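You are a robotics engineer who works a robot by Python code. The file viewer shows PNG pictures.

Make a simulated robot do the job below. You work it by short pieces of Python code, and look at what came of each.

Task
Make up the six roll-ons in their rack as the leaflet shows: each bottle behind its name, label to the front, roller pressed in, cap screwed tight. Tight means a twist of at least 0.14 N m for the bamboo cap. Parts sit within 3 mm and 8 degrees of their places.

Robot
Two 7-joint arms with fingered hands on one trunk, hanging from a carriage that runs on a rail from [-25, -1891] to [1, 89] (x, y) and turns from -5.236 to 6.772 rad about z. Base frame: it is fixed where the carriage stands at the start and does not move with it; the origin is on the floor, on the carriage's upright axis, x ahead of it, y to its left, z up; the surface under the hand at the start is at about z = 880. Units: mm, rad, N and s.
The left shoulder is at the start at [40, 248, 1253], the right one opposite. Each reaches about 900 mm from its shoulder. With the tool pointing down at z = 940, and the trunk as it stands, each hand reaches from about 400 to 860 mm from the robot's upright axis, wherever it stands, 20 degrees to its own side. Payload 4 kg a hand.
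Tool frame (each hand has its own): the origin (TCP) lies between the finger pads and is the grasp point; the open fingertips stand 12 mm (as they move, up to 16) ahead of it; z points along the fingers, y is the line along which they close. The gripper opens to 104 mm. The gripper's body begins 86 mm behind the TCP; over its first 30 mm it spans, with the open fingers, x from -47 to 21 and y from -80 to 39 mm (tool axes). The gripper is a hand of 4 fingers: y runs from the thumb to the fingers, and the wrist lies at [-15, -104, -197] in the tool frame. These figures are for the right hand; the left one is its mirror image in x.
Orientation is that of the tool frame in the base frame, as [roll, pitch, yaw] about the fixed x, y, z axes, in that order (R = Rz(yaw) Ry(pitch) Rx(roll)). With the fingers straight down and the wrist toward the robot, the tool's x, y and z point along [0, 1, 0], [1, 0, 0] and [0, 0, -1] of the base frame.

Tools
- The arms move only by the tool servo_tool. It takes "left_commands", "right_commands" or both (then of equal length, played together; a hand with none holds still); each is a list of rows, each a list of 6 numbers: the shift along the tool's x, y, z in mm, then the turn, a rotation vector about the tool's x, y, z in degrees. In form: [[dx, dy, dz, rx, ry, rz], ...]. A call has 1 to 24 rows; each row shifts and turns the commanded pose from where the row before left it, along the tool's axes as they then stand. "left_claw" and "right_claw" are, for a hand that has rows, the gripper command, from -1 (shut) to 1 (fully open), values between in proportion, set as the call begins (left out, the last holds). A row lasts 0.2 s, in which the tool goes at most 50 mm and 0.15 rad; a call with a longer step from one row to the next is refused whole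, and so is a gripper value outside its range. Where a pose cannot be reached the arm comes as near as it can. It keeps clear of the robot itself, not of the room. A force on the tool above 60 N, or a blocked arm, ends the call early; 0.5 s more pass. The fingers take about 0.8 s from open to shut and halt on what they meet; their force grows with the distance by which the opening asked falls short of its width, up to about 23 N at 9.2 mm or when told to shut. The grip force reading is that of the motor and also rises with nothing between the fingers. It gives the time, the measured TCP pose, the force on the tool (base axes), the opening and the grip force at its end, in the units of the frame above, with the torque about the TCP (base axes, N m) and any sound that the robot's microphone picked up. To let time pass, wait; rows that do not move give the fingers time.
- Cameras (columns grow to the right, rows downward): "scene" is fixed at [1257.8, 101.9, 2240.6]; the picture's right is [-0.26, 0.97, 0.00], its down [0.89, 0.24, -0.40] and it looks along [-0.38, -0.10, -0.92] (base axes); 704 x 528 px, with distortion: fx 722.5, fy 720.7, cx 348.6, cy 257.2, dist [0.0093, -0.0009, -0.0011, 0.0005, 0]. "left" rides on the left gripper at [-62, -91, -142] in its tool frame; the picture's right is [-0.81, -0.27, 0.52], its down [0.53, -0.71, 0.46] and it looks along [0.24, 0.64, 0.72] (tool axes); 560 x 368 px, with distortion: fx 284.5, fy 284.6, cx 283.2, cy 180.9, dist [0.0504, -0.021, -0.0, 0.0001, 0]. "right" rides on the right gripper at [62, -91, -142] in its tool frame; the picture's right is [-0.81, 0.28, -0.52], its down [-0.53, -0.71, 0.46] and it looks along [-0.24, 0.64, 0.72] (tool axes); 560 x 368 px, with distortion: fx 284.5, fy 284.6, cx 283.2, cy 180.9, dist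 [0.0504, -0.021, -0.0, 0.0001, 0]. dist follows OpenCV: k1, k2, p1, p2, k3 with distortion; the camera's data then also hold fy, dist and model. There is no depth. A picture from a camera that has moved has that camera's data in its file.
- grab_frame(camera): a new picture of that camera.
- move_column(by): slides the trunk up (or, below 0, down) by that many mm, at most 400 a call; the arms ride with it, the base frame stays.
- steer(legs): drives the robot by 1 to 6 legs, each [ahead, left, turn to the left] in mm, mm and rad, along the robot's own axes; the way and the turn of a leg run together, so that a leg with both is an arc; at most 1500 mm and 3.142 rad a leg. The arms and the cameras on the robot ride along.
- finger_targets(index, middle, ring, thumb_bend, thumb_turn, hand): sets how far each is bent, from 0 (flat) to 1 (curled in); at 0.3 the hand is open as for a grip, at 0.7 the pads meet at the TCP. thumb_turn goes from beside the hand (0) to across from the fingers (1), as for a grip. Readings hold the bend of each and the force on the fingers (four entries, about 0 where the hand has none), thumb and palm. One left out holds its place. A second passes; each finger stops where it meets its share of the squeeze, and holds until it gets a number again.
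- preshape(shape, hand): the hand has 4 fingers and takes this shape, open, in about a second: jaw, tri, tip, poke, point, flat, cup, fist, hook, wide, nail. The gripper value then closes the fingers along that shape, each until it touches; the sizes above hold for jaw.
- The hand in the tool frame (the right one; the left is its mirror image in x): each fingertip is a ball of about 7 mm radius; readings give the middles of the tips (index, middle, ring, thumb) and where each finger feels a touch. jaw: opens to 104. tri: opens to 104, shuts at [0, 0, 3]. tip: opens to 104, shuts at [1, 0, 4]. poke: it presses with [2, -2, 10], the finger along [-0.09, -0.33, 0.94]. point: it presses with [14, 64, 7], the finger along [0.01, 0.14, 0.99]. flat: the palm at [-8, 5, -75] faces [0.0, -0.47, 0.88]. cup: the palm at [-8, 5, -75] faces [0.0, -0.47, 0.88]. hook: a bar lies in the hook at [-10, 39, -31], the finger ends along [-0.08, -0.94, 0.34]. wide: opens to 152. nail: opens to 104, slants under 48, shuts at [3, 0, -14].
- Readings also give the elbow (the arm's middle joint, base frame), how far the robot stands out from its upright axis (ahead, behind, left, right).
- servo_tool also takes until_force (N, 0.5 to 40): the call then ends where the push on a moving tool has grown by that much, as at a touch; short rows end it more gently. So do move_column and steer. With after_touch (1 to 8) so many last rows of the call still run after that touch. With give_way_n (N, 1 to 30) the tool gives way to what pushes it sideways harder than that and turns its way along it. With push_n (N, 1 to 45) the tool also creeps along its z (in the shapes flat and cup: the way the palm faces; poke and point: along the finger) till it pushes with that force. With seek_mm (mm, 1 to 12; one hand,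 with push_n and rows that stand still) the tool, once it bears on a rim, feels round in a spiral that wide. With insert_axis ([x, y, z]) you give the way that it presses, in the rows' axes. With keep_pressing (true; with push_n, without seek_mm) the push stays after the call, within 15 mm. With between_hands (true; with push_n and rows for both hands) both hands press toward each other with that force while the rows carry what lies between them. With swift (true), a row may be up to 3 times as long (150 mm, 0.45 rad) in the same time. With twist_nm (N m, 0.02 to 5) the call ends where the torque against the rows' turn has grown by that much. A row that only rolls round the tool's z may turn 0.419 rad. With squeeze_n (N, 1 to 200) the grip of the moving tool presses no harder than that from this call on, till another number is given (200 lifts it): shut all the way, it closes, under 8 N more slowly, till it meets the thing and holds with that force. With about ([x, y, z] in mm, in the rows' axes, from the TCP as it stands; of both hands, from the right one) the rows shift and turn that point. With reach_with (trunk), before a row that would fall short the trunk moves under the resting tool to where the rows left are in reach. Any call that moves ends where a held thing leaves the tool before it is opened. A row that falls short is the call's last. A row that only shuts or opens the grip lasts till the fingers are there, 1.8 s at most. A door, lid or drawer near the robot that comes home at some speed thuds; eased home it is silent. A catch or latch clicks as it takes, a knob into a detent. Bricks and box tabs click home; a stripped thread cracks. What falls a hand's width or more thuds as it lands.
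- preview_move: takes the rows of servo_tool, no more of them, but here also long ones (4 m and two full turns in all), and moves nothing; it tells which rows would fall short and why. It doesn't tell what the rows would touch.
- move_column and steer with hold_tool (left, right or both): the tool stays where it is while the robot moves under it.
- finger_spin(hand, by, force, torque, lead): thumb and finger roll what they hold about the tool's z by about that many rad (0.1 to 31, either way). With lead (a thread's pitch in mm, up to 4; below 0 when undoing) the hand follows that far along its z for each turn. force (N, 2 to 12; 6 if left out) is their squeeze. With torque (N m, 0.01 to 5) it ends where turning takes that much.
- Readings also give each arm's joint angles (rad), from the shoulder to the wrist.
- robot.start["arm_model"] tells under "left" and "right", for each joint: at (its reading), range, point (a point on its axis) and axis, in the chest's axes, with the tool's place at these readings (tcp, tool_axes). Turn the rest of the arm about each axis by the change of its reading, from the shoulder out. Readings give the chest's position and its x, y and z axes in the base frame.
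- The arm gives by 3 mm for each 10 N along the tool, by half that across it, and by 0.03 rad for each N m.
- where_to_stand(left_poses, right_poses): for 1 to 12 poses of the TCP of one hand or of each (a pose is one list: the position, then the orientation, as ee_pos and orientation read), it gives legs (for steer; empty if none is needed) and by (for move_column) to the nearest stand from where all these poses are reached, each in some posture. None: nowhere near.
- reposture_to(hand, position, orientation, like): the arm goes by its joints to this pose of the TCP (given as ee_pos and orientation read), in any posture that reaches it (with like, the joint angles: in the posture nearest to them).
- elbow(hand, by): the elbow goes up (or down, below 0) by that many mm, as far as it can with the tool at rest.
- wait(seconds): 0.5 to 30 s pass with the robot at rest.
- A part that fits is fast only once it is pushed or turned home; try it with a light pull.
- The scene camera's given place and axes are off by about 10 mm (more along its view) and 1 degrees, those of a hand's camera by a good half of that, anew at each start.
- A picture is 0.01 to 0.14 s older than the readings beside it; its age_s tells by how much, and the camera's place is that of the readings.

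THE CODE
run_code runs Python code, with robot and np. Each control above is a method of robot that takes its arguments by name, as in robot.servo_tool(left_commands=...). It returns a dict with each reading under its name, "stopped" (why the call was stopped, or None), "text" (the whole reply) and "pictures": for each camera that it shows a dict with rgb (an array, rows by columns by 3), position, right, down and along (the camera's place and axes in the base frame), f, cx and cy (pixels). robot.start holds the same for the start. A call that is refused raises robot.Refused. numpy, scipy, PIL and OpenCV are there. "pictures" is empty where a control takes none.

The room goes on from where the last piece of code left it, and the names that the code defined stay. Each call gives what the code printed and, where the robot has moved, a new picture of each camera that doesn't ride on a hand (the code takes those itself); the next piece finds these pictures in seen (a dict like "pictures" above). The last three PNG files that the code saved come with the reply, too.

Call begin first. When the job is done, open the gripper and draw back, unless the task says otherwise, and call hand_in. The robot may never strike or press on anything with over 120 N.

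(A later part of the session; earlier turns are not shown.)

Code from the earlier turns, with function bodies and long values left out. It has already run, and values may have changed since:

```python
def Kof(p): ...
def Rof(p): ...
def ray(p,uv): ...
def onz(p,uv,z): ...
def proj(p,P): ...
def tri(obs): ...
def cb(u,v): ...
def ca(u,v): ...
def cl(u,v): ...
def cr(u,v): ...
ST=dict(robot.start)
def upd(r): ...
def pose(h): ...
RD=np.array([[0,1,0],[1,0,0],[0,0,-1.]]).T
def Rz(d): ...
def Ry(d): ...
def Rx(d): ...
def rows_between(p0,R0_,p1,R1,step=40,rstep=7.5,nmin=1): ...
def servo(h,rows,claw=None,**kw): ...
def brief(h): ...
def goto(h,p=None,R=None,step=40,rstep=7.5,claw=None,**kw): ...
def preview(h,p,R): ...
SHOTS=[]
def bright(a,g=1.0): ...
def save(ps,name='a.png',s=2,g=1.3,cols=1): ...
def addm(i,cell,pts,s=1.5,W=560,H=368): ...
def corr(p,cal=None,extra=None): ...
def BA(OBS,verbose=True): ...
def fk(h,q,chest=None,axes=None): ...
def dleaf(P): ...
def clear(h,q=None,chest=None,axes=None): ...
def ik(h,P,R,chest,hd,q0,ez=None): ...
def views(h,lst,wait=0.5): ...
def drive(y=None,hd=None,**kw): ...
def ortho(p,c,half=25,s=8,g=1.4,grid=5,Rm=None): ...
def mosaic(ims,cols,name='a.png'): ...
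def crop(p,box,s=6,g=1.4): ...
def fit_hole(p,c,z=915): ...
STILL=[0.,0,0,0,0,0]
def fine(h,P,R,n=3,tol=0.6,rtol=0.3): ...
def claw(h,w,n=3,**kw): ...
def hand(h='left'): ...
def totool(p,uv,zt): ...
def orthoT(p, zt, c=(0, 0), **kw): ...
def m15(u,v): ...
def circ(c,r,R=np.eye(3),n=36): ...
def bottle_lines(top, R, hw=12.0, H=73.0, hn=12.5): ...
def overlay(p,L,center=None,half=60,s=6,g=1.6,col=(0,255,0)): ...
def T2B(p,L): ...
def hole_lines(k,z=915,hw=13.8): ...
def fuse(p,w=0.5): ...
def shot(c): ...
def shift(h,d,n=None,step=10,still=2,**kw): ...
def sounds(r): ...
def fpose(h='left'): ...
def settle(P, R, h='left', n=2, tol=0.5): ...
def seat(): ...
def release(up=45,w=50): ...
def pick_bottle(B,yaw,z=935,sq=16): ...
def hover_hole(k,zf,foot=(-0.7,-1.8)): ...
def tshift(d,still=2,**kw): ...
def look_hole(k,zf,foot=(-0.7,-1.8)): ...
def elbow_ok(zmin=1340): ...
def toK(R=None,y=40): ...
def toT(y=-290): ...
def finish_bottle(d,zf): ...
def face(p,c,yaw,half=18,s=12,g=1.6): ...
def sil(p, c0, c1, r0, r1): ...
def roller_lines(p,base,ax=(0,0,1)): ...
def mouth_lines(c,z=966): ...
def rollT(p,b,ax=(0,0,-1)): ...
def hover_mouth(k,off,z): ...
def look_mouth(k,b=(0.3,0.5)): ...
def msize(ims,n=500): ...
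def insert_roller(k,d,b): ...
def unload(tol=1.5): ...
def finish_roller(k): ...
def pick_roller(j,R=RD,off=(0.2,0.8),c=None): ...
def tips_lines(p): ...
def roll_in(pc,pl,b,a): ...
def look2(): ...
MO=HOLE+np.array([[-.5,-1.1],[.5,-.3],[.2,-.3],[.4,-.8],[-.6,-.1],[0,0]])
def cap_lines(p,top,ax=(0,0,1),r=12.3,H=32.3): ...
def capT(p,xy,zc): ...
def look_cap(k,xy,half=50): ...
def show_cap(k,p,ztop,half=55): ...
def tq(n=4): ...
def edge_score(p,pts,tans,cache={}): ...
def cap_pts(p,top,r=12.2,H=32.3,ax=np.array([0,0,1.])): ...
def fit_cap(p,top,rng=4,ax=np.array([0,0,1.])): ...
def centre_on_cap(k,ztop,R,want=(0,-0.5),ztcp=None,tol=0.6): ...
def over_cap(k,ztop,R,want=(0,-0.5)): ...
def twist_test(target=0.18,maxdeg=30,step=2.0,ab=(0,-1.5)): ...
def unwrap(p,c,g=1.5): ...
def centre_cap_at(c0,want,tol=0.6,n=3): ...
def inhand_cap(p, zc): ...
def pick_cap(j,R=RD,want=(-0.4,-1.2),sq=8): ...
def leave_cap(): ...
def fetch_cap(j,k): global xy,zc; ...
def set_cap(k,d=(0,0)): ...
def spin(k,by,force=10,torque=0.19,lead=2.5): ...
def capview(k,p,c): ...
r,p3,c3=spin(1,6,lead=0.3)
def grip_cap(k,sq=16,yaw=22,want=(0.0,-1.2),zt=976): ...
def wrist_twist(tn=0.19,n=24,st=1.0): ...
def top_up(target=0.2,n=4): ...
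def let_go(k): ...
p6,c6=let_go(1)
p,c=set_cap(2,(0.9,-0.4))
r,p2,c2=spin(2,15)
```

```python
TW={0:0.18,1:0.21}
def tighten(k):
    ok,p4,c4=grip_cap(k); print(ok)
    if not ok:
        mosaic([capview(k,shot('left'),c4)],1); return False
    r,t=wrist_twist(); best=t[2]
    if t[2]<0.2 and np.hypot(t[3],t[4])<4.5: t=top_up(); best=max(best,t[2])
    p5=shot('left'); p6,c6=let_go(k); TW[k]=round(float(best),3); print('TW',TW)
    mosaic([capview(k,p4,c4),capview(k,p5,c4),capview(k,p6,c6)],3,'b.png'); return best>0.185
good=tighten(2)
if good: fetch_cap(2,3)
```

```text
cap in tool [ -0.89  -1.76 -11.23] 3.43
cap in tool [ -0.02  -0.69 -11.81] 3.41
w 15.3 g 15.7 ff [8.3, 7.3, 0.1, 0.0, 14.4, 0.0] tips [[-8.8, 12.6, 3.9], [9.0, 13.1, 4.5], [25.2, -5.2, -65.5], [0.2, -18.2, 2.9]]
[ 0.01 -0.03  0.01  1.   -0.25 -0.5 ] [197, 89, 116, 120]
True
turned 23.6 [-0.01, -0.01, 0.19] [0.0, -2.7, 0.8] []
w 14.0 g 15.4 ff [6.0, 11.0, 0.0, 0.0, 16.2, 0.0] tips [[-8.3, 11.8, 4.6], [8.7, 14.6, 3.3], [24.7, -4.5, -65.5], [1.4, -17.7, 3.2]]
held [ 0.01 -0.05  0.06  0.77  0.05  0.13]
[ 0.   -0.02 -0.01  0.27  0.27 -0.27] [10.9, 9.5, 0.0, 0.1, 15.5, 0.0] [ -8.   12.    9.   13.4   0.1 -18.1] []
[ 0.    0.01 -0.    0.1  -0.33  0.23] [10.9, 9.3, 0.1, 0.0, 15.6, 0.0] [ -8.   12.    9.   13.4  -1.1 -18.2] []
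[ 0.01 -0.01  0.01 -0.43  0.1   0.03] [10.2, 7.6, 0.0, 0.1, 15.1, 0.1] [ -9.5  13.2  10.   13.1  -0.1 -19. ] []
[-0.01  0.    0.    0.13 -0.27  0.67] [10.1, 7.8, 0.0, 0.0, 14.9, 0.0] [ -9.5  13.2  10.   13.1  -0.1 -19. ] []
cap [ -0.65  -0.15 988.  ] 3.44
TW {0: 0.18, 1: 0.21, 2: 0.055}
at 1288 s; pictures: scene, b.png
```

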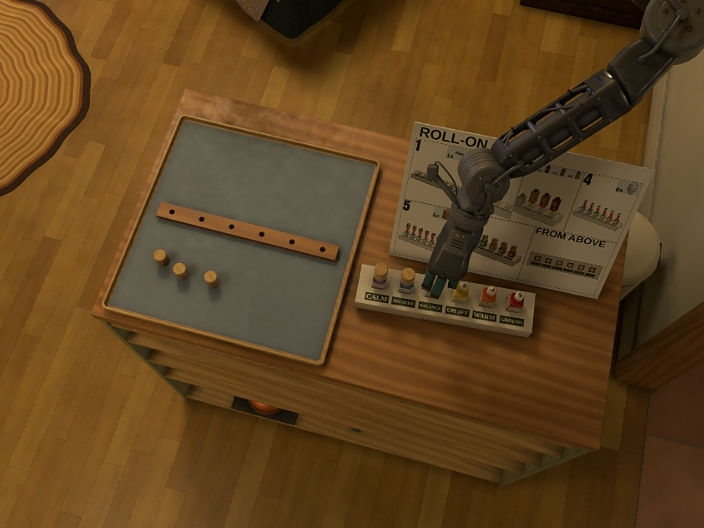

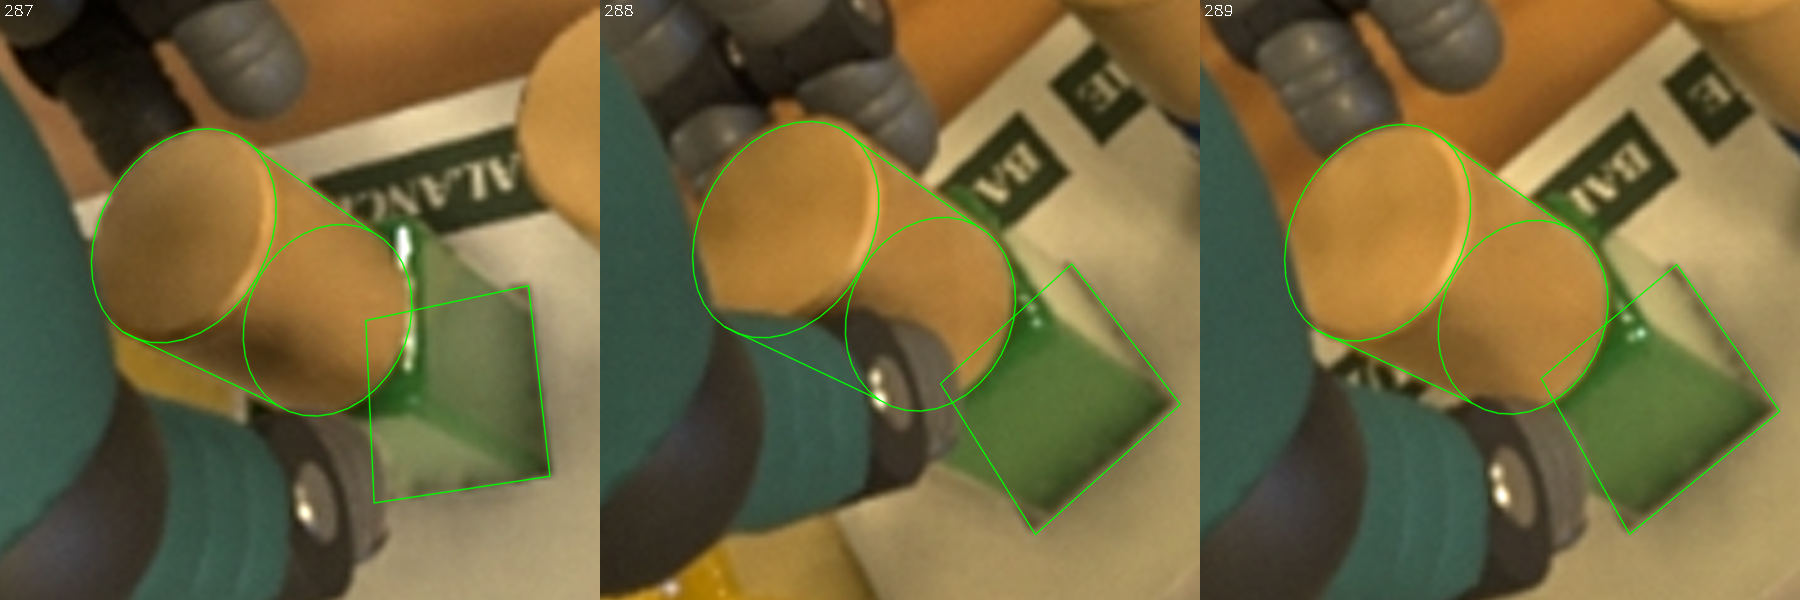

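```python
HEARD=[]
def upd(r):
    for k,v in r.items():
        if k!='pictures': ST[k]=v
    for l in r['text'].split('\n'):
        if l.startswith('heard'): HEARD.append((r.get('time_s'),l)); print('!!',l)
    return r
print('last heard key:',ST.get('heard'))
mosaic([unwrap(SHOTS[i],fit_cap(SHOTS[i],[*MO[2],988])[0]) for i in (285,287,288,289)],1,'c.png')
def grip_cap(k,sq=16,yaw=22,want=(0.0,-1.2),zt=976):
    R=Rz(yaw)@RD
    if pose('left')[0][2]<1005: claw('left',40,n=3); shift('left',[0,0,36],step=9,until_force=3,still=0)
    if ST['left_shape']!='tri': upd(robot.preshape(shape='tri',hand='left'))
    claw('left',38,n=5)
    P=np.array([*MO[k],zt])-R@[want[0],want[1],0]
    if np.linalg.norm(pose('left')[0][:2]-P[:2])>10: goto('left',[P[0],P[1],1020],R,rstep=6)
    goto('left',[P[0],P[1],1005],R,rstep=6); goto('left',P,R,step=4,until_force=3); upd(robot.wait(seconds=0.5))
    p,c=centre_on_cap(k,988,R,want,ztcp=zt)
    claw('left',0,n=7,squeeze_n=sq); hand(); t=tq(2); print(t,clear('left')); tips=np.array(ST['left_fingertips'])
    ok=np.hypot(t[3],t[4])<3.5 and ST['left_finger forces'][4]>5 and abs(tips[0,1]-tips[1,1])<6 and abs(tips[3,0])<3
    return ok,p,c
ok,p4,c4=grip_cap(2)
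if ok: tw=twist_test(target=0.16,maxdeg=36,step=3.0,ab=(0.5,-1.5))
p5=shot('left'); mosaic([capview(2,p4,c4),capview(2,p5,c4)],2)
```

```text
last heard key: snap
cap in tool [  0.05  -0.9  -11.85] 3.49
w 17.1 g 11.6 ff [4.2, 6.1, 0.0, 0.0, 9.7, 0.0] tips [[-9.1, 14.2, 4.4], [9.4, 15.1, 4.1], [24.7, -6.1, -64.6], [0.2, -17.7, 3.4]]
[ 0.03 -0.01 -0.01  0.   -0.65  0.75] [199, 92, 118, 122]
3.0 [ 0.01  0.    0.01  0.05 -0.3   0.5 ] [3.9, 5.7, 0.0, 0.0, 9.8, 0.0] [ -9.1  14.2   8.9  13.7   0.2 -17.7] []
6.0 [ 0.01 -0.01  0.04  0.7  -0.3   0.  ] [6.5, 9.8, 0.0, 0.1, 14.0, 0.0] [ -9.1  14.2   8.9  13.7  -0.3 -16.7] []
9.0 [ 0.01 -0.02  0.15  0.35 -0.2   0.1 ] [6.5, 10.0, 0.0, 0.1, 15.0, 0.1] [ -8.   13.6   8.9  13.7  -0.8 -16.7] []
12.0 [-0.01 -0.01  0.16  1.15 -0.9  -1.  ] [6.1, 12.3, 0.0, 0.1, 15.2, 0.0] [ -9.4  13.1   8.9  13.7  -0.8 -17.1] []
15.0 [ 0.01 -0.03  0.2   0.4   0.15 -0.15] [6.1, 13.5, 0.1, 0.0, 15.3, 0.0] [ -9.4  13.1   8.9  13.7  -0.5 -17.1] []
held [ 0.02  0.    0.21  1.25 -0.02  0.03]
at 1309 s; pictures: scene, c.png, a.png
```

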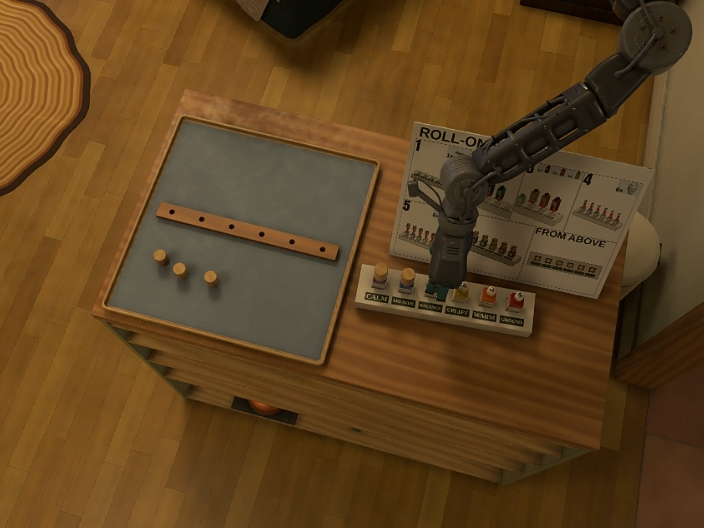

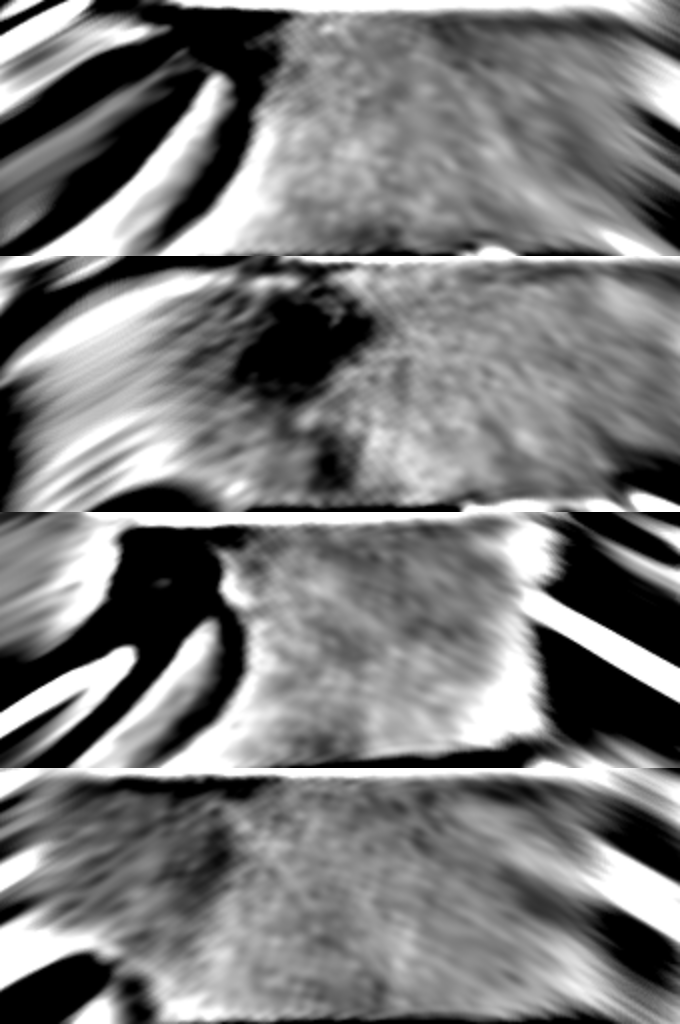

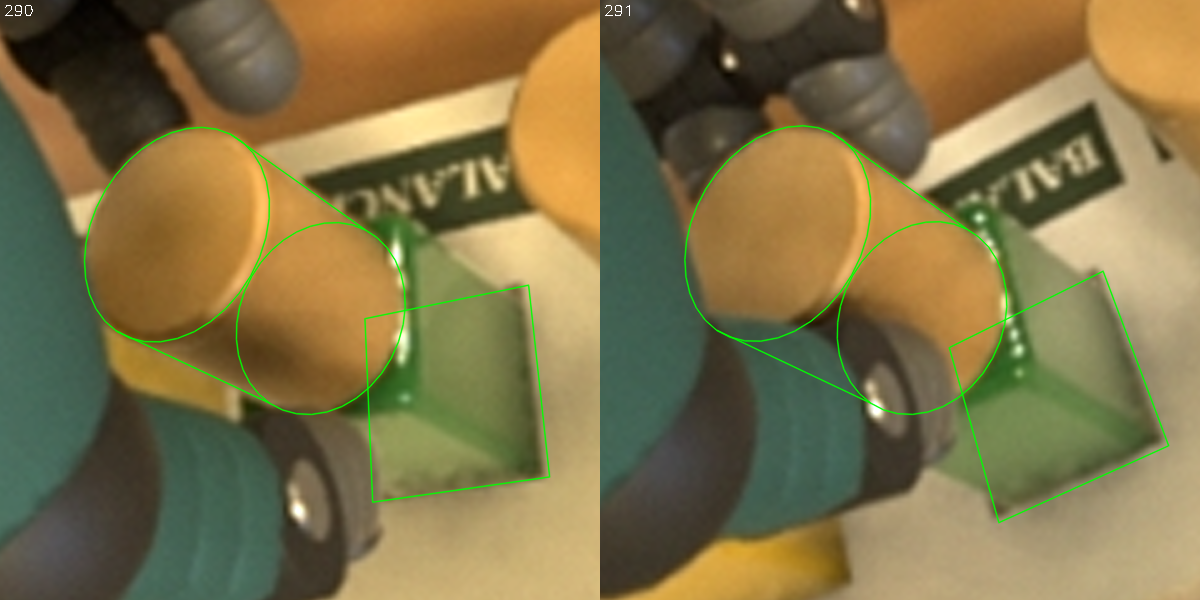

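```python
TW[2]=0.21; p6,c6=let_go(2); mosaic([capview(2,p6,c6)],1,'b.png')
fetch_cap(2,3)
```

```text
cap [ -1.8   -0.65 988.  ] 3.41
drive [-8.4, -443.1, -0.72] [-6.7, -444.2, 1449.0] None
[284, 265, 342, 345] None
cap in tool [ -0.12  -3.53 -10.11] 3.24
cap in tool [ -0.44  -1.94 -10.11] 3.27
cap in tool [ 0.29 -0.24 -9.39] 3.27
cap in tool [ 0.29 -0.41 -9.23] 3.3
w 19.4 g 6.2 ff [2.5, 3.2, 0.1, 0.0, 5.2, 0.0] tips [[-7.9, 14.6, 3.4], [8.9, 14.1, 4.4], [25.7, -6.1, -63.8], [-0.3, -20.0, 3.2]]
w 19.4 g 5.9 ff [2.6, 3.1, 0.0, 0.1, 5.1, 0.0] tips [[-7.9, 14.6, 3.4], [8.9, 14.1, 4.4], [25.0, -5.7, -65.4], [-0.3, -20.0, 3.2]]
zc 23.01720634545643 xy [-0.5 -1. ] 2.887770842212353
drive [0.7, 32.4, -0.713] [-0.0, 32.4, 1450.0] None
[224, 174, 195, 197]
[-0.31  0.98  0.96] [279, 129, 135, 142]
w 18.1 g 7.5 ff [3.7, 4.5, 0.0, 0.1, 7.6, 0.1] tips [[-9.3, 14.1, 4.0], [8.3, 12.8, 4.1], [25.2, -3.6, -66.1], [0.0, -18.8, 3.9]]
[-0.51 -0.83] 2.9887250166689996
[ 761.46  208.21 1020.96] cap bottom [ -0.04   0.93 997.94]
at 1346 s; pictures: scene, b.png, c.png, a.png
```

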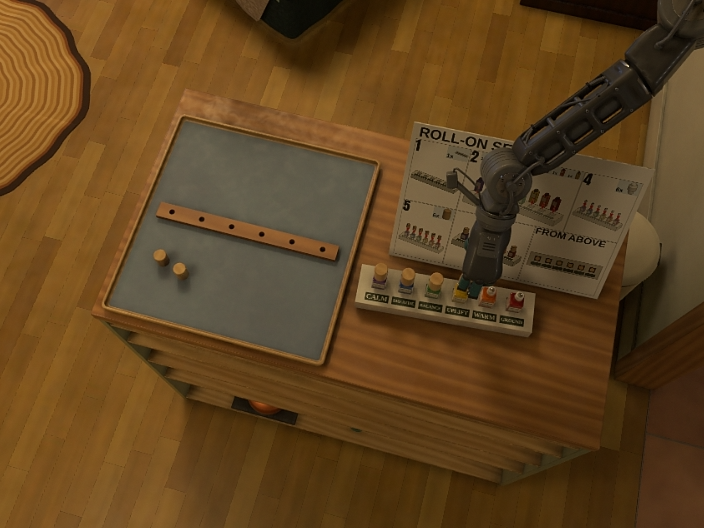

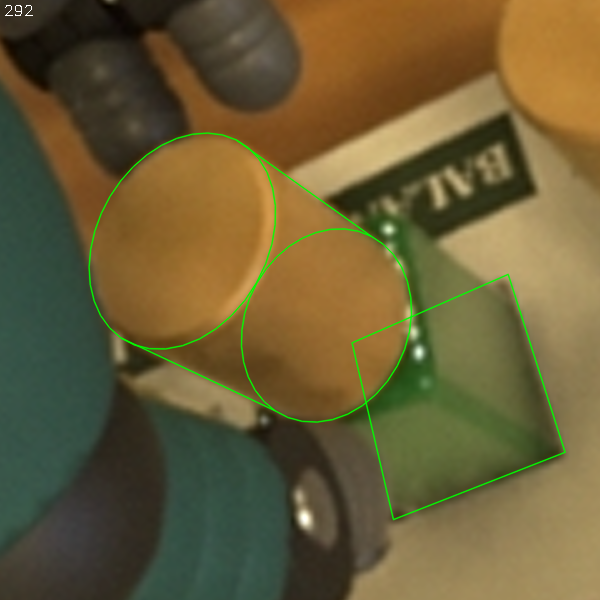

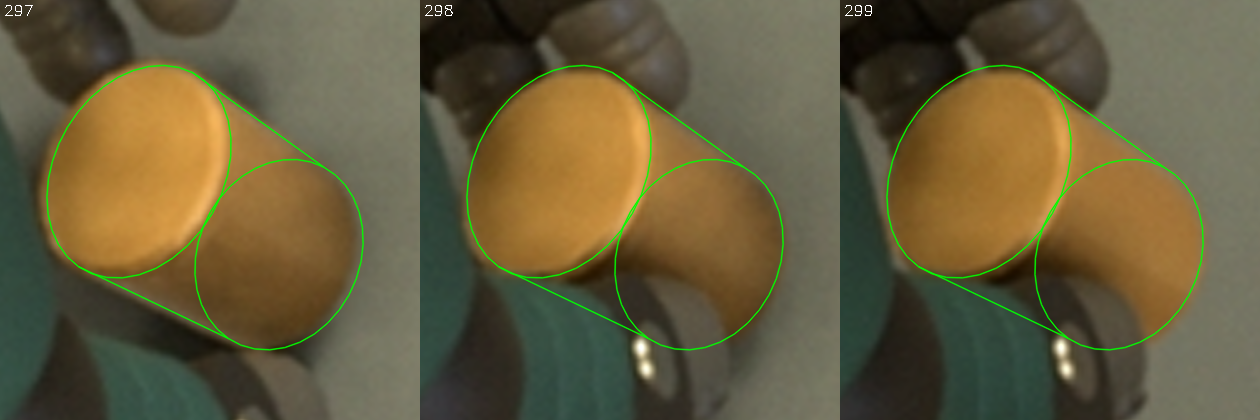

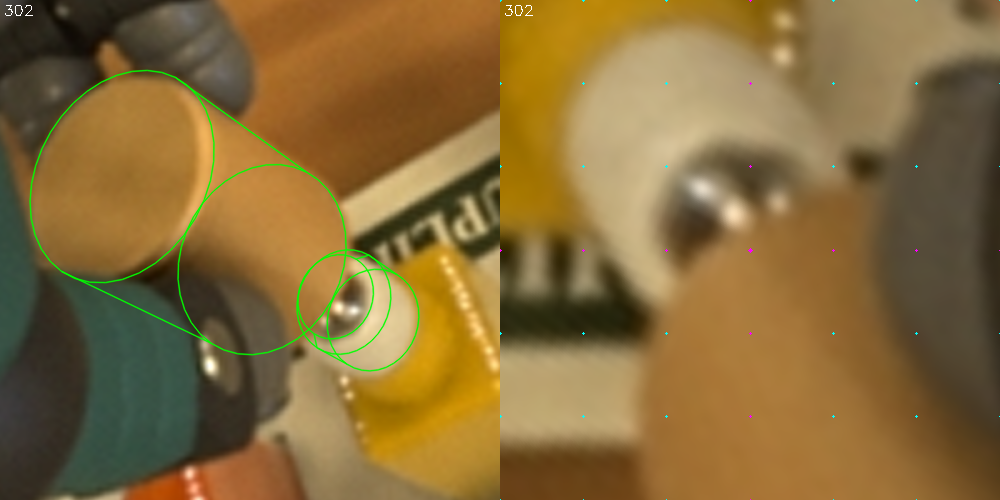

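```python
def tighten(k,target=0.185):
    ok,p4,c4=grip_cap(k); print(ok)
    if not ok:
        mosaic([capview(k,shot('left'),c4)],1,'b.png'); return False
    tw=twist_test(target=target,maxdeg=45,step=3.0,ab=(0.5,-1.5))
    p5=shot('left'); p6,c6=let_go(k); TW[k]=None if tw is None else round(float(tw),3); print('TW',TW,HEARD)
    mosaic([capview(k,p4,c4),capview(k,p5,c4),capview(k,p6,c6)],3,'b.png'); return tw is not None and tw>target-0.015
p,c=set_cap(3,(0,-0.6))
r,p2,c2=spin(3,15)
mosaic([capview(3,p,c),capview(3,p2,c2)],2)
good=tighten(3)
```

```text
left p [760.6 207.4 985.4] rpy [3.138, 0.003, 1.637] F [-0.7, 0.7, 0.4] T [0.01, 0.02, -0.02] w 18.4 g 7.4 elb [430.0, 405.6, 1375.5] stop stopped in row 16 (left hand): the force on the tool changed by as much as was asked; the commanded pose now lies on the row's line, as far along as the tool got
[760.83 207.74 984.12] cap bottom [ -0.66   0.45 961.1 ]
left p [761.5 207.4 982.8] rpy [3.139, -0.001, 1.026] F [-0.8, 0.2, 2.9] T [0.02, -0.02, 0.06] w 18.5 g 8.2 elb [429.3, 409.3, 1388.0] stop None
["left joints allow a turn about the tool's z of: [0.0, 0.0]"] [266, 116, 137, 136]
w 18.5 g 8.2 ff [4.3, 4.5, 0.0, 0.0, 8.0, 0.1] tips [[-9.2, 14.1, 3.3], [9.2, 12.1, 3.4], [25.2, -3.6, -66.1], [0.0, -18.8, 3.9]]
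cap in tool [ 1.71 -0.45 -9.41] 3.04
cap in tool [ -0.28  -1.68 -11.15] 3.03
cap in tool [ -0.14  -0.83 -10.04] 2.97
['fingers rolled: 14.957', 'strokes: 22'] 46
left p [760.9 208.2 978. ] rpy [-3.14, -0.006, 1.639] F [-0.4, 0.4, 0.4] T [0.0, 0.01, -0.01] w 28.5 g 0.1 elb [432.5, 401.1, 1372.6] stop None
w 28.5 g 0.1 ff [0.1, 0.0, 0.0, 0.0, 0.0, 0.0] tips [[-0.5, 20.1, 4.4], [8.8, -3.0, -51.3], [24.9, -6.2, -58.5], [-0.2, -24.3, 3.6]]
cap [ -1.5    0.35 988.  ] in tool [ -0.71  -1.91 -10.26] 2.88
cap in tool [ -0.87  -1.68 -13.94] 3.14
cap in tool [  0.02  -1.33 -11.55] 3.18
w 17.5 g 11.0 ff [6.3, 4.0, 0.0, 0.0, 10.2, 0.0] tips [[-7.3, 14.1, 4.7], [9.1, 15.8, 2.7], [25.3, -6.1, -63.4], [0.1, -17.6, 2.9]]
[-0.04 -0.06  0.   -0.3  -0.55 -0.4 ] [227, 92, 112, 117]
True
3.0 [ 0.01 -0.01  0.07  0.2  -0.25  0.05] [7.0, 5.7, 0.1, 0.0, 11.5, 0.0] [ -8.4  14.    9.4  15.7   0.6 -17.3] []
6.0 [ 0.02 -0.03  0.11  0.65 -0.45 -0.2 ] [8.7, 8.6, 0.0, 0.1, 15.1, 0.0] [ -8.4  14.    8.1  15.1  -1.  -16.7] []
9.0 [ 0.02 -0.03  0.11  0.35 -1.3  -2.15] [6.9, 8.4, 0.0, 0.0, 15.1, 0.1] [ -8.2  12.7   8.1  15.1  -1.  -16.7] []
12.0 [ 0.    0.02  0.11  0.2  -2.1   0.15] [6.9, 8.1, 0.0, 0.0, 15.2, 0.1] [ -8.7  11.8   8.1  15.1   0.3 -16.7] []
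15.0 [-0.01  0.01  0.14  0.25 -1.45  0.6 ] [6.0, 9.1, 0.0, 0.0, 15.8, 0.0] [ -8.6  12.3   8.1  15.1   0.3 -16.7] []
18.0 [ 0.   -0.03  0.17  0.1  -1.95 -1.  ] [5.8, 10.1, 0.1, 0.0, 16.2, 0.0] [ -8.1  11.8   9.1  15.7  -0.7 -16.7] []
21.0 [ 0.01  0.01  0.2   0.6  -3.15 -0.25] [5.7, 10.4, 0.1, 0.0, 17.2, 0.1] [ -8.1  11.8   9.2  14.8  -0.5 -17.1] []
held [-0.01  0.    0.19  0.22 -2.62  0.23]
cap [ -1.5    0.35 988.  ] 3.18
TW {0: 0.18, 1: 0.21, 2: 0.21, 3: 0.195} []
at 1451 s; pictures: scene, a.png, b.png
```

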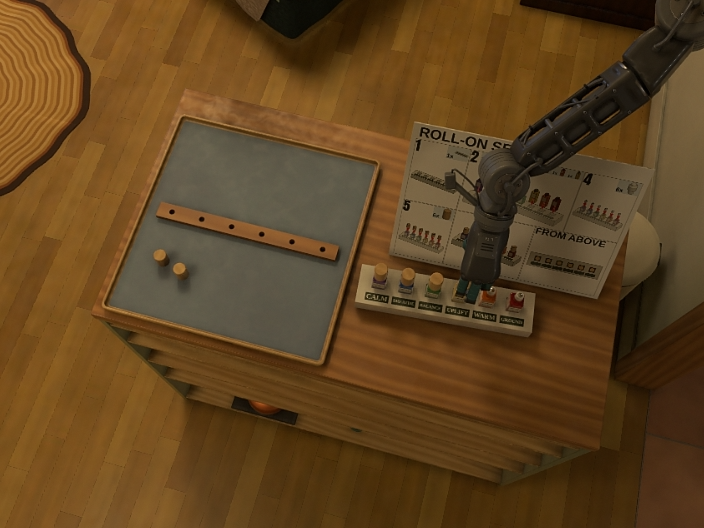

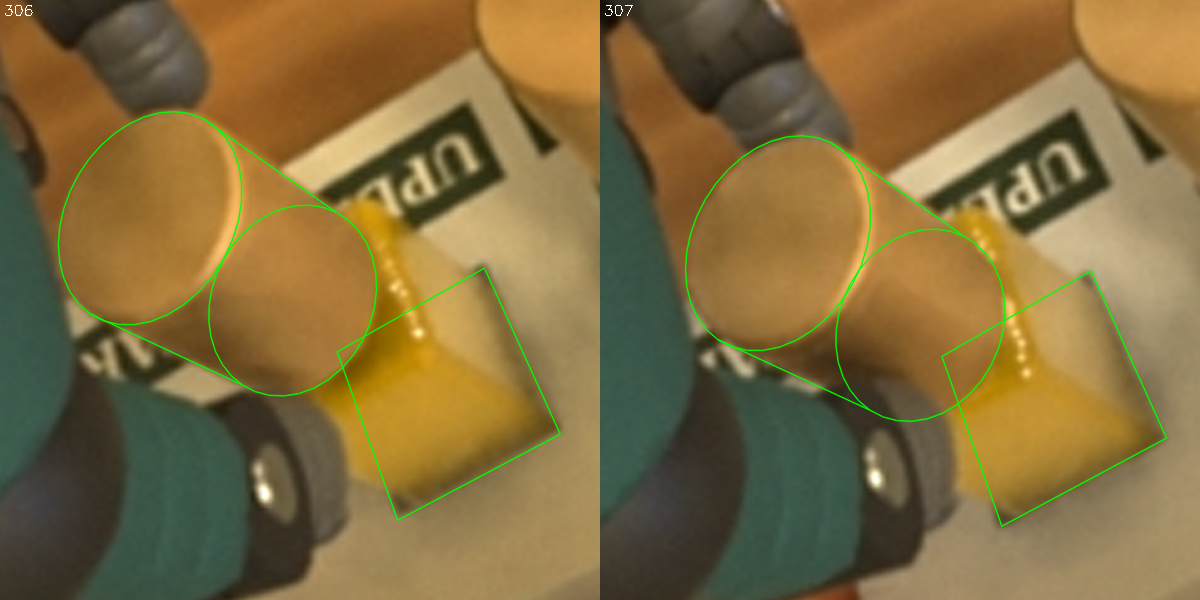

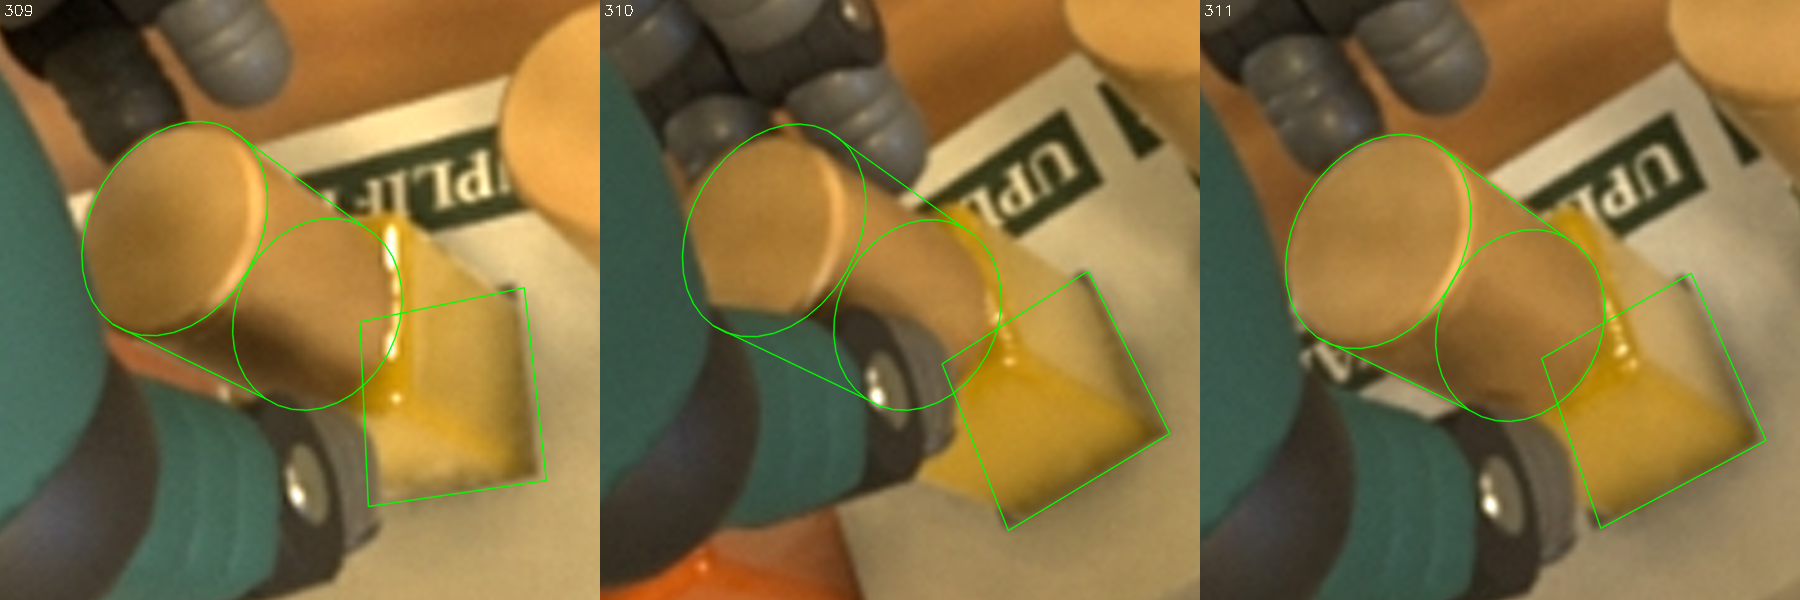

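```python
fetch_cap(1,4)
```

```text
drive [-7.4, -500.0, -0.719] [-7.7, -502.1, 1449.2] None
[330, 320, 399, 402] None
cap in tool [-1.27 -1.69 -8.74] 3.23
cap in tool [-0.04 -0.61 -8.54] 3.22
w 16.8 g 5.7 ff [2.9, 3.1, 0.1, 0.0, 5.9, 0.0] tips [[-8.4, 14.9, 3.6], [9.2, 14.0, 4.4], [24.7, -5.0, -65.1], [0.0, -18.8, 3.0]]
w 17.1 g 5.9 ff [3.2, 3.1, 0.0, 0.0, 6.1, 0.0] tips [[-8.7, 13.2, 3.8], [9.2, 14.0, 4.4], [24.5, -4.6, -64.4], [0.0, -18.8, 3.0]]
zc 23.54201038248084 xy [-0.15 -0.85] 2.8951407233212376
drive [-2.0, 43.6, -0.722] [0.0, 44.1, 1450.2] None
[223, 176, 199, 200]
[-0.8   1.41 -0.36] [306, 127, 130, 136]
w 16.6 g 5.8 ff [2.6, 3.4, 0.1, 0.1, 5.7, 0.0] tips [[-8.6, 14.3, 3.8], [8.9, 13.8, 4.2], [24.7, -3.3, -65.0], [-1.2, -18.7, 3.2]]
[-0.68 -1.35] 3.054061862720519
[ 756.36  260.9  1019.64] cap bottom [ -1.22   0.85 996.1 ]
at 1481 s; pictures: scene, c.png, a.png
```

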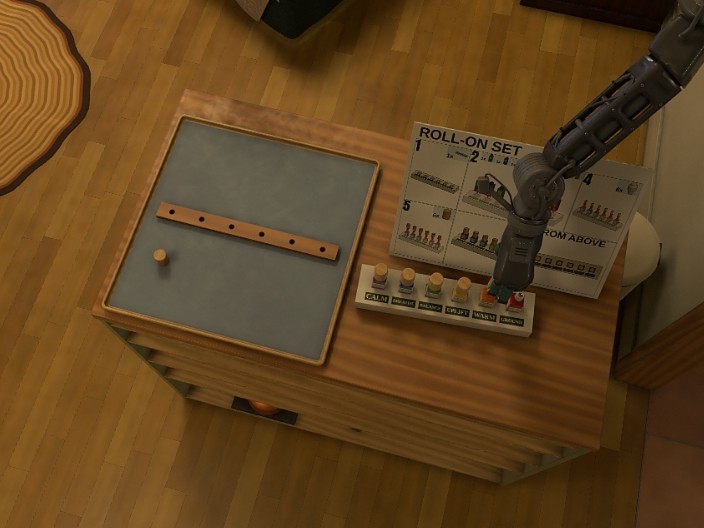

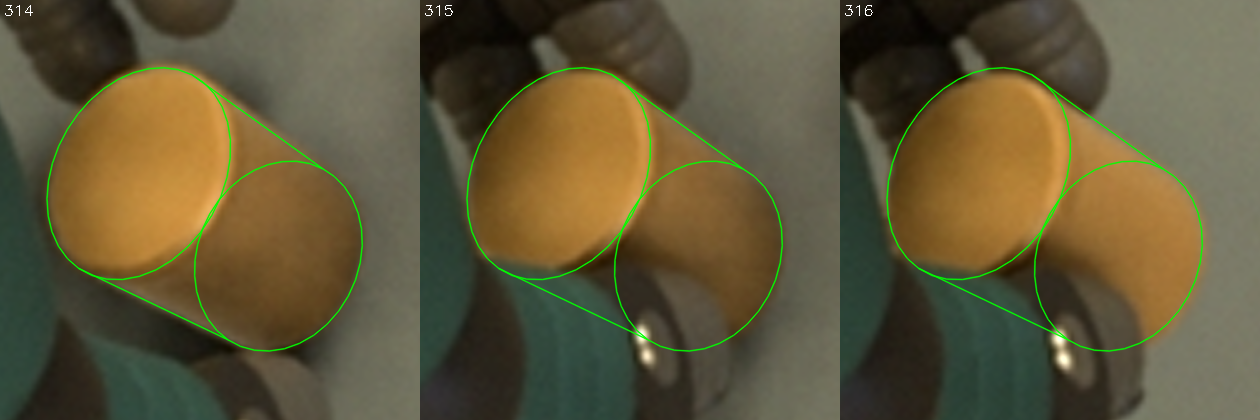

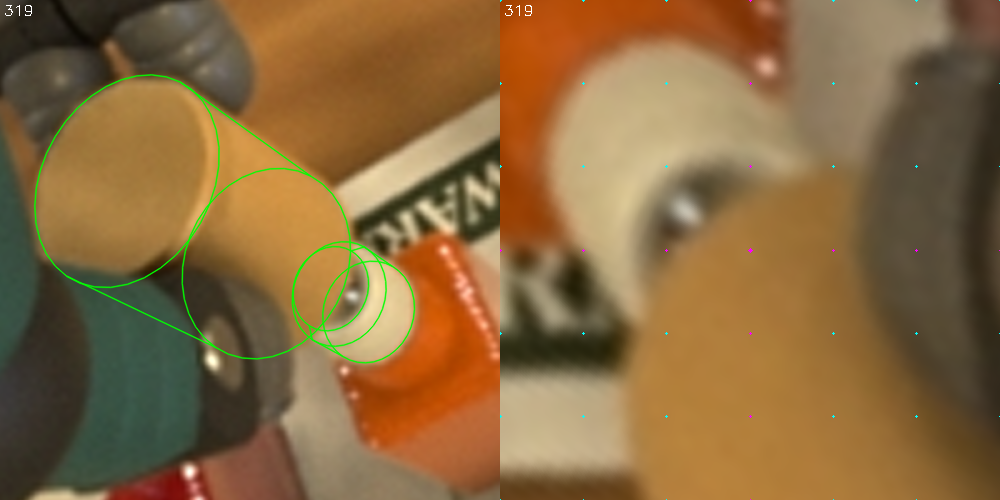

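```python
p,c=set_cap(4,(-0.7,1.0))
r,p2,c2=spin(4,15)
mosaic([capview(4,p,c),capview(4,p2,c2)],2)
good=tighten(4)
```

```text
left p [757.3 260.1 986. ] rpy [-3.139, 0.002, 1.631] F [0.9, -1.0, 0.6] T [-0.03, 0.0, 0.04] w 18.3 g 6.9 elb [422.9, 427.2, 1401.9] stop stopped in row 15 (left hand): the force on the tool changed by as much as was asked; the commanded pose now lies on the row's line, as far along as the tool got
[757.65 259.33 985.74] cap bottom [ -0.04  -0.75 962.2 ]
left p [757.9 258.4 985.1] rpy [3.141, 0.0, 1.029] F [-0.3, 0.2, 2.7] T [0.0, -0.02, 0.03] w 16.7 g 8.0 elb [428.9, 429.3, 1409.1] stop None
["left joints allow a turn about the tool's z of: [0.0, 0.0]"] [285, 119, 136, 135]
w 16.7 g 8.0 ff [4.5, 5.0, 0.0, 0.0, 8.5, 0.0] tips [[-7.4, 14.5, 4.2], [9.0, 14.7, 3.8], [24.8, -4.6, -66.5], [-1.2, -18.7, 3.2]]
cap in tool [ 1.33  0.81 -8.91] 3.13
cap in tool [  0.29  -0.49 -10.  ] 3.08
['fingers rolled: 14.957', 'strokes: 24'] 50
left p [759.7 259.3 979.7] rpy [-3.138, 0.004, 1.633] F [0.4, 0.1, 0.3] T [0.02, -0.01, 0.0] w 30.7 g 0.1 elb [424.8, 428.0, 1395.8] stop None
w 30.7 g 0.1 ff [0.0, 0.1, 0.0, 0.0, 0.1, 0.1] tips [[-0.8, 20.8, 4.0], [7.6, -2.1, -50.8], [24.9, -5.7, -58.8], [0.8, -23.7, 3.1]]
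cap [  0.65  -0.65 988.  ] in tool [-0.7  -2.39 -8.66] 2.79
cap in tool [ -3.26  -2.73 -11.64] 3.1
cap in tool [  0.    -0.76 -11.3 ] 3.06
w 16.9 g 11.0 ff [4.8, 5.4, 0.1, 0.1, 10.1, 0.0] tips [[-9.1, 12.9, 4.0], [9.5, 14.5, 3.5], [24.9, -6.4, -65.2], [-0.3, -17.8, 3.4]]
[ 0.01  0.    0.03  0.15 -0.6   0.3 ] [252, 97, 112, 117]
True
3.0 [ 0.05 -0.01  0.04  0.9   0.3  -0.1 ] [4.5, 6.3, 0.0, 0.1, 9.8, 0.0] [ -9.1  12.9   9.9  14.4  -0.8 -18.1] []
6.0 [ 0.   -0.04  0.04  0.5  -0.75 -0.45] [6.1, 8.4, 0.0, 0.0, 13.7, 0.0] [ -8.1  11.9   9.1  15.2  -0.3 -17.5] []
9.0 [-0.01 -0.01  0.08  1.45 -0.95 -0.35] [5.7, 10.2, 0.0, 0.0, 14.6, 0.0] [ -8.9  12.2   8.8  15.6  -0.7 -16.3] []
12.0 [ 0.01 -0.01  0.12  2.2   0.55  1.2 ] [6.4, 11.0, 0.0, 0.1, 15.3, 0.1] [ -8.8  13.6   8.8  15.6  -0.6 -16.7] []
15.0 [-0.01  0.    0.13  1.6   0.25  2.05] [5.4, 12.0, 0.1, 0.0, 15.9, 0.0] [ -9.   12.    8.8  15.6  -0.8 -17.1] []
18.0 [ 0.01 -0.01  0.17  1.   -1.45 -0.6 ] [5.1, 12.4, 0.0, 0.0, 17.3, 0.1] [ -9.6  12.8   7.7  16.5  -0.5 -17.4] []
21.0 [ 0.02 -0.03  0.2   0.15 -2.    1.  ] [4.9, 12.2, 0.1, 0.1, 17.9, 0.1] [ -9.6  12.8   7.7  16.5  -0.5 -17.4] []
held [ 0.02 -0.    0.22  0.35 -1.8   0.08]
cap [  0.5   -0.85 988.  ] 3.33
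TW {0: 0.18, 1: 0.21, 2: 0.21, 3: 0.195, 4: 0.217} []
at 1584 s; pictures: scene, a.png, b.png
```

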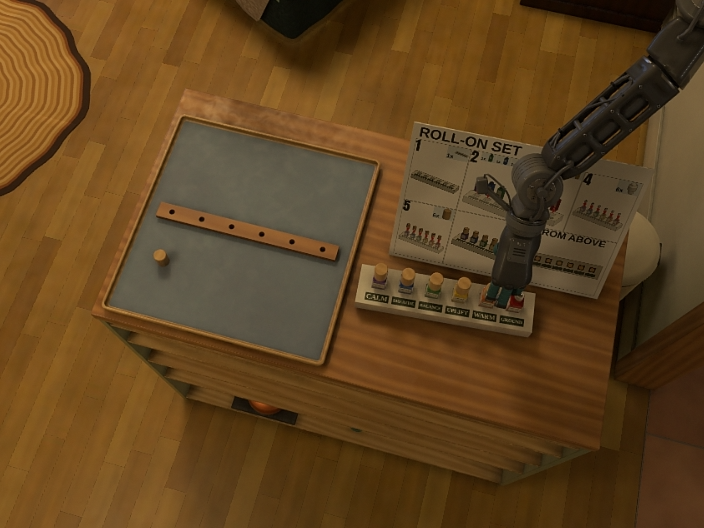

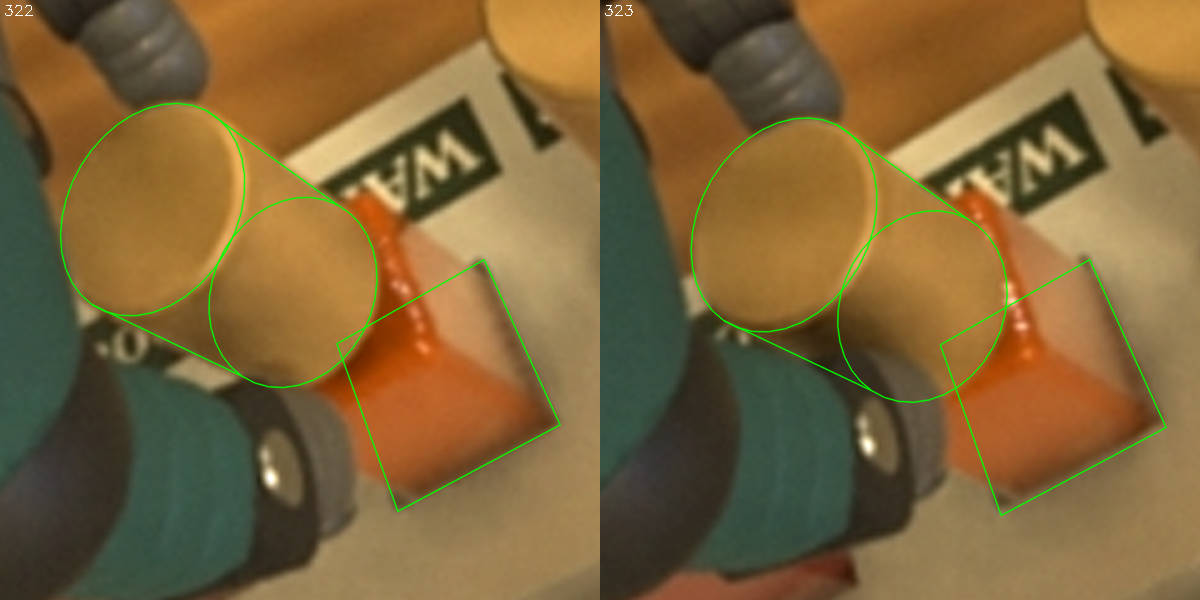

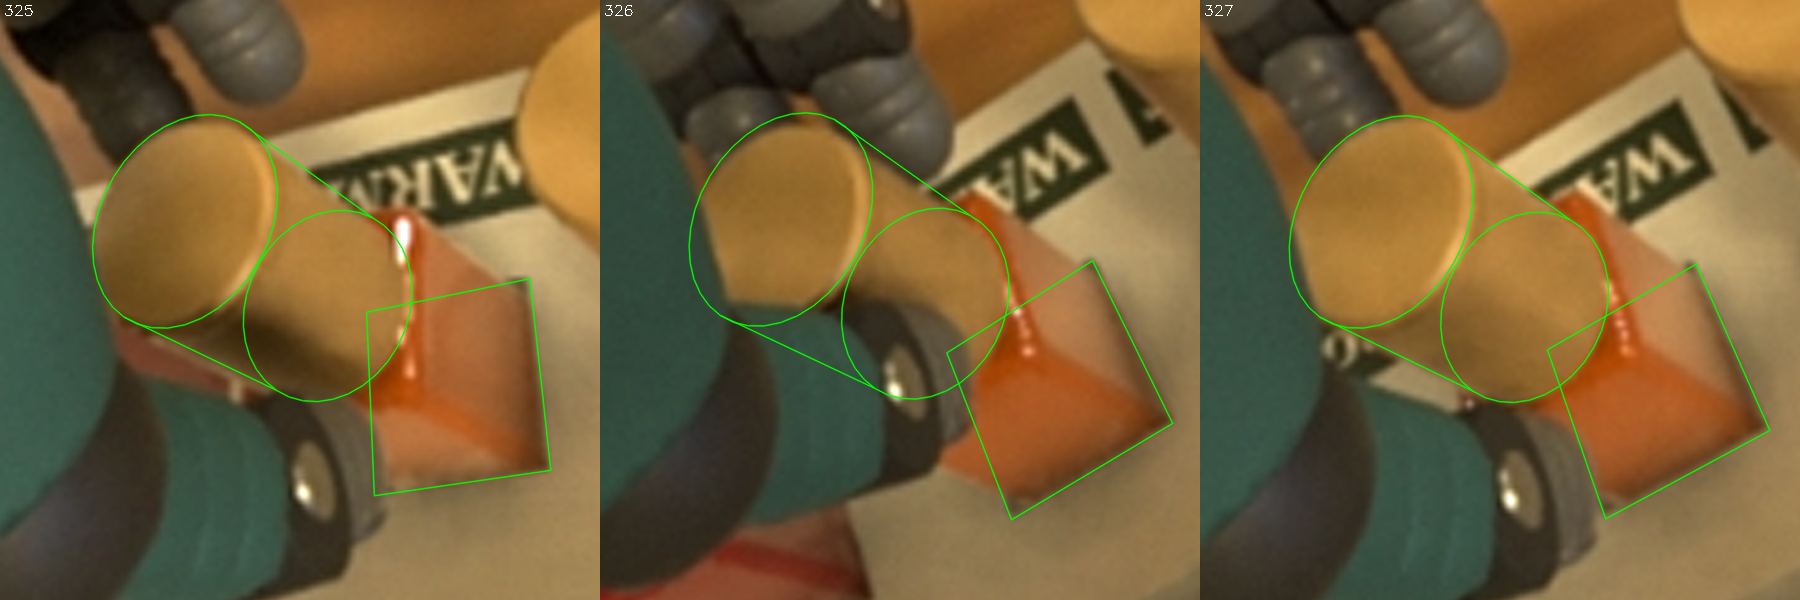

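```python
fetch_cap(0,5); print(ST['left_joint angles']); print(robot.preview_move(left_commands=[[0,0,35,0,0,0]]+[[0,0,0,0,0,5]]*7)['text'].split('\n')[0])
```

```text
drive [-7.3, -548.2, -0.72] [-7.8, -551.5, 1449.8] None
[362, 355, 439, 442] None
cap in tool [  0.19  -4.56 -10.51] 2.9
cap in tool [-0.85 -1.61 -8.25] 3.02
w 16.5 g 5.3 ff [2.4, 2.8, 0.1, 0.1, 5.1, 0.1] tips [[-8.6, 14.8, 4.4], [9.4, 14.4, 4.6], [25.3, -6.8, -63.5], [-0.6, -18.5, 2.8]]
w 16.5 g 5.9 ff [2.5, 2.8, 0.1, 0.0, 5.1, 0.0] tips [[-8.6, 14.8, 4.4], [9.4, 14.4, 4.6], [25.4, -4.7, -64.0], [-0.6, -18.5, 2.8]]
zc 23.999181122682785 xy [-1.16 -0.16] 3.0135048762165626
drive [1.0, 41.9, -0.707] [0.6, 40.8, 1451.0] None
[221, 172, 196, 197]
[ 0.07 -0.92  0.18] [332, 127, 130, 136]
w 16.9 g 5.0 ff [3.3, 1.9, 0.1, 0.0, 5.1, 0.1] tips [[-8.6, 14.8, 4.4], [8.8, 14.0, 3.9], [25.5, -3.0, -65.2], [-0.1, -17.8, 3.0]]
[-2.08  0.22] 2.867725483024992
[ 753.59  311.53 1020.18] cap bottom [  0.49  -1.88 996.18]
[0.138, 1.655, -0.904, 1.553, 0.735, -0.459, 1.47]
every row is in reach
at 1617 s; pictures: scene, c.png, a.png
```

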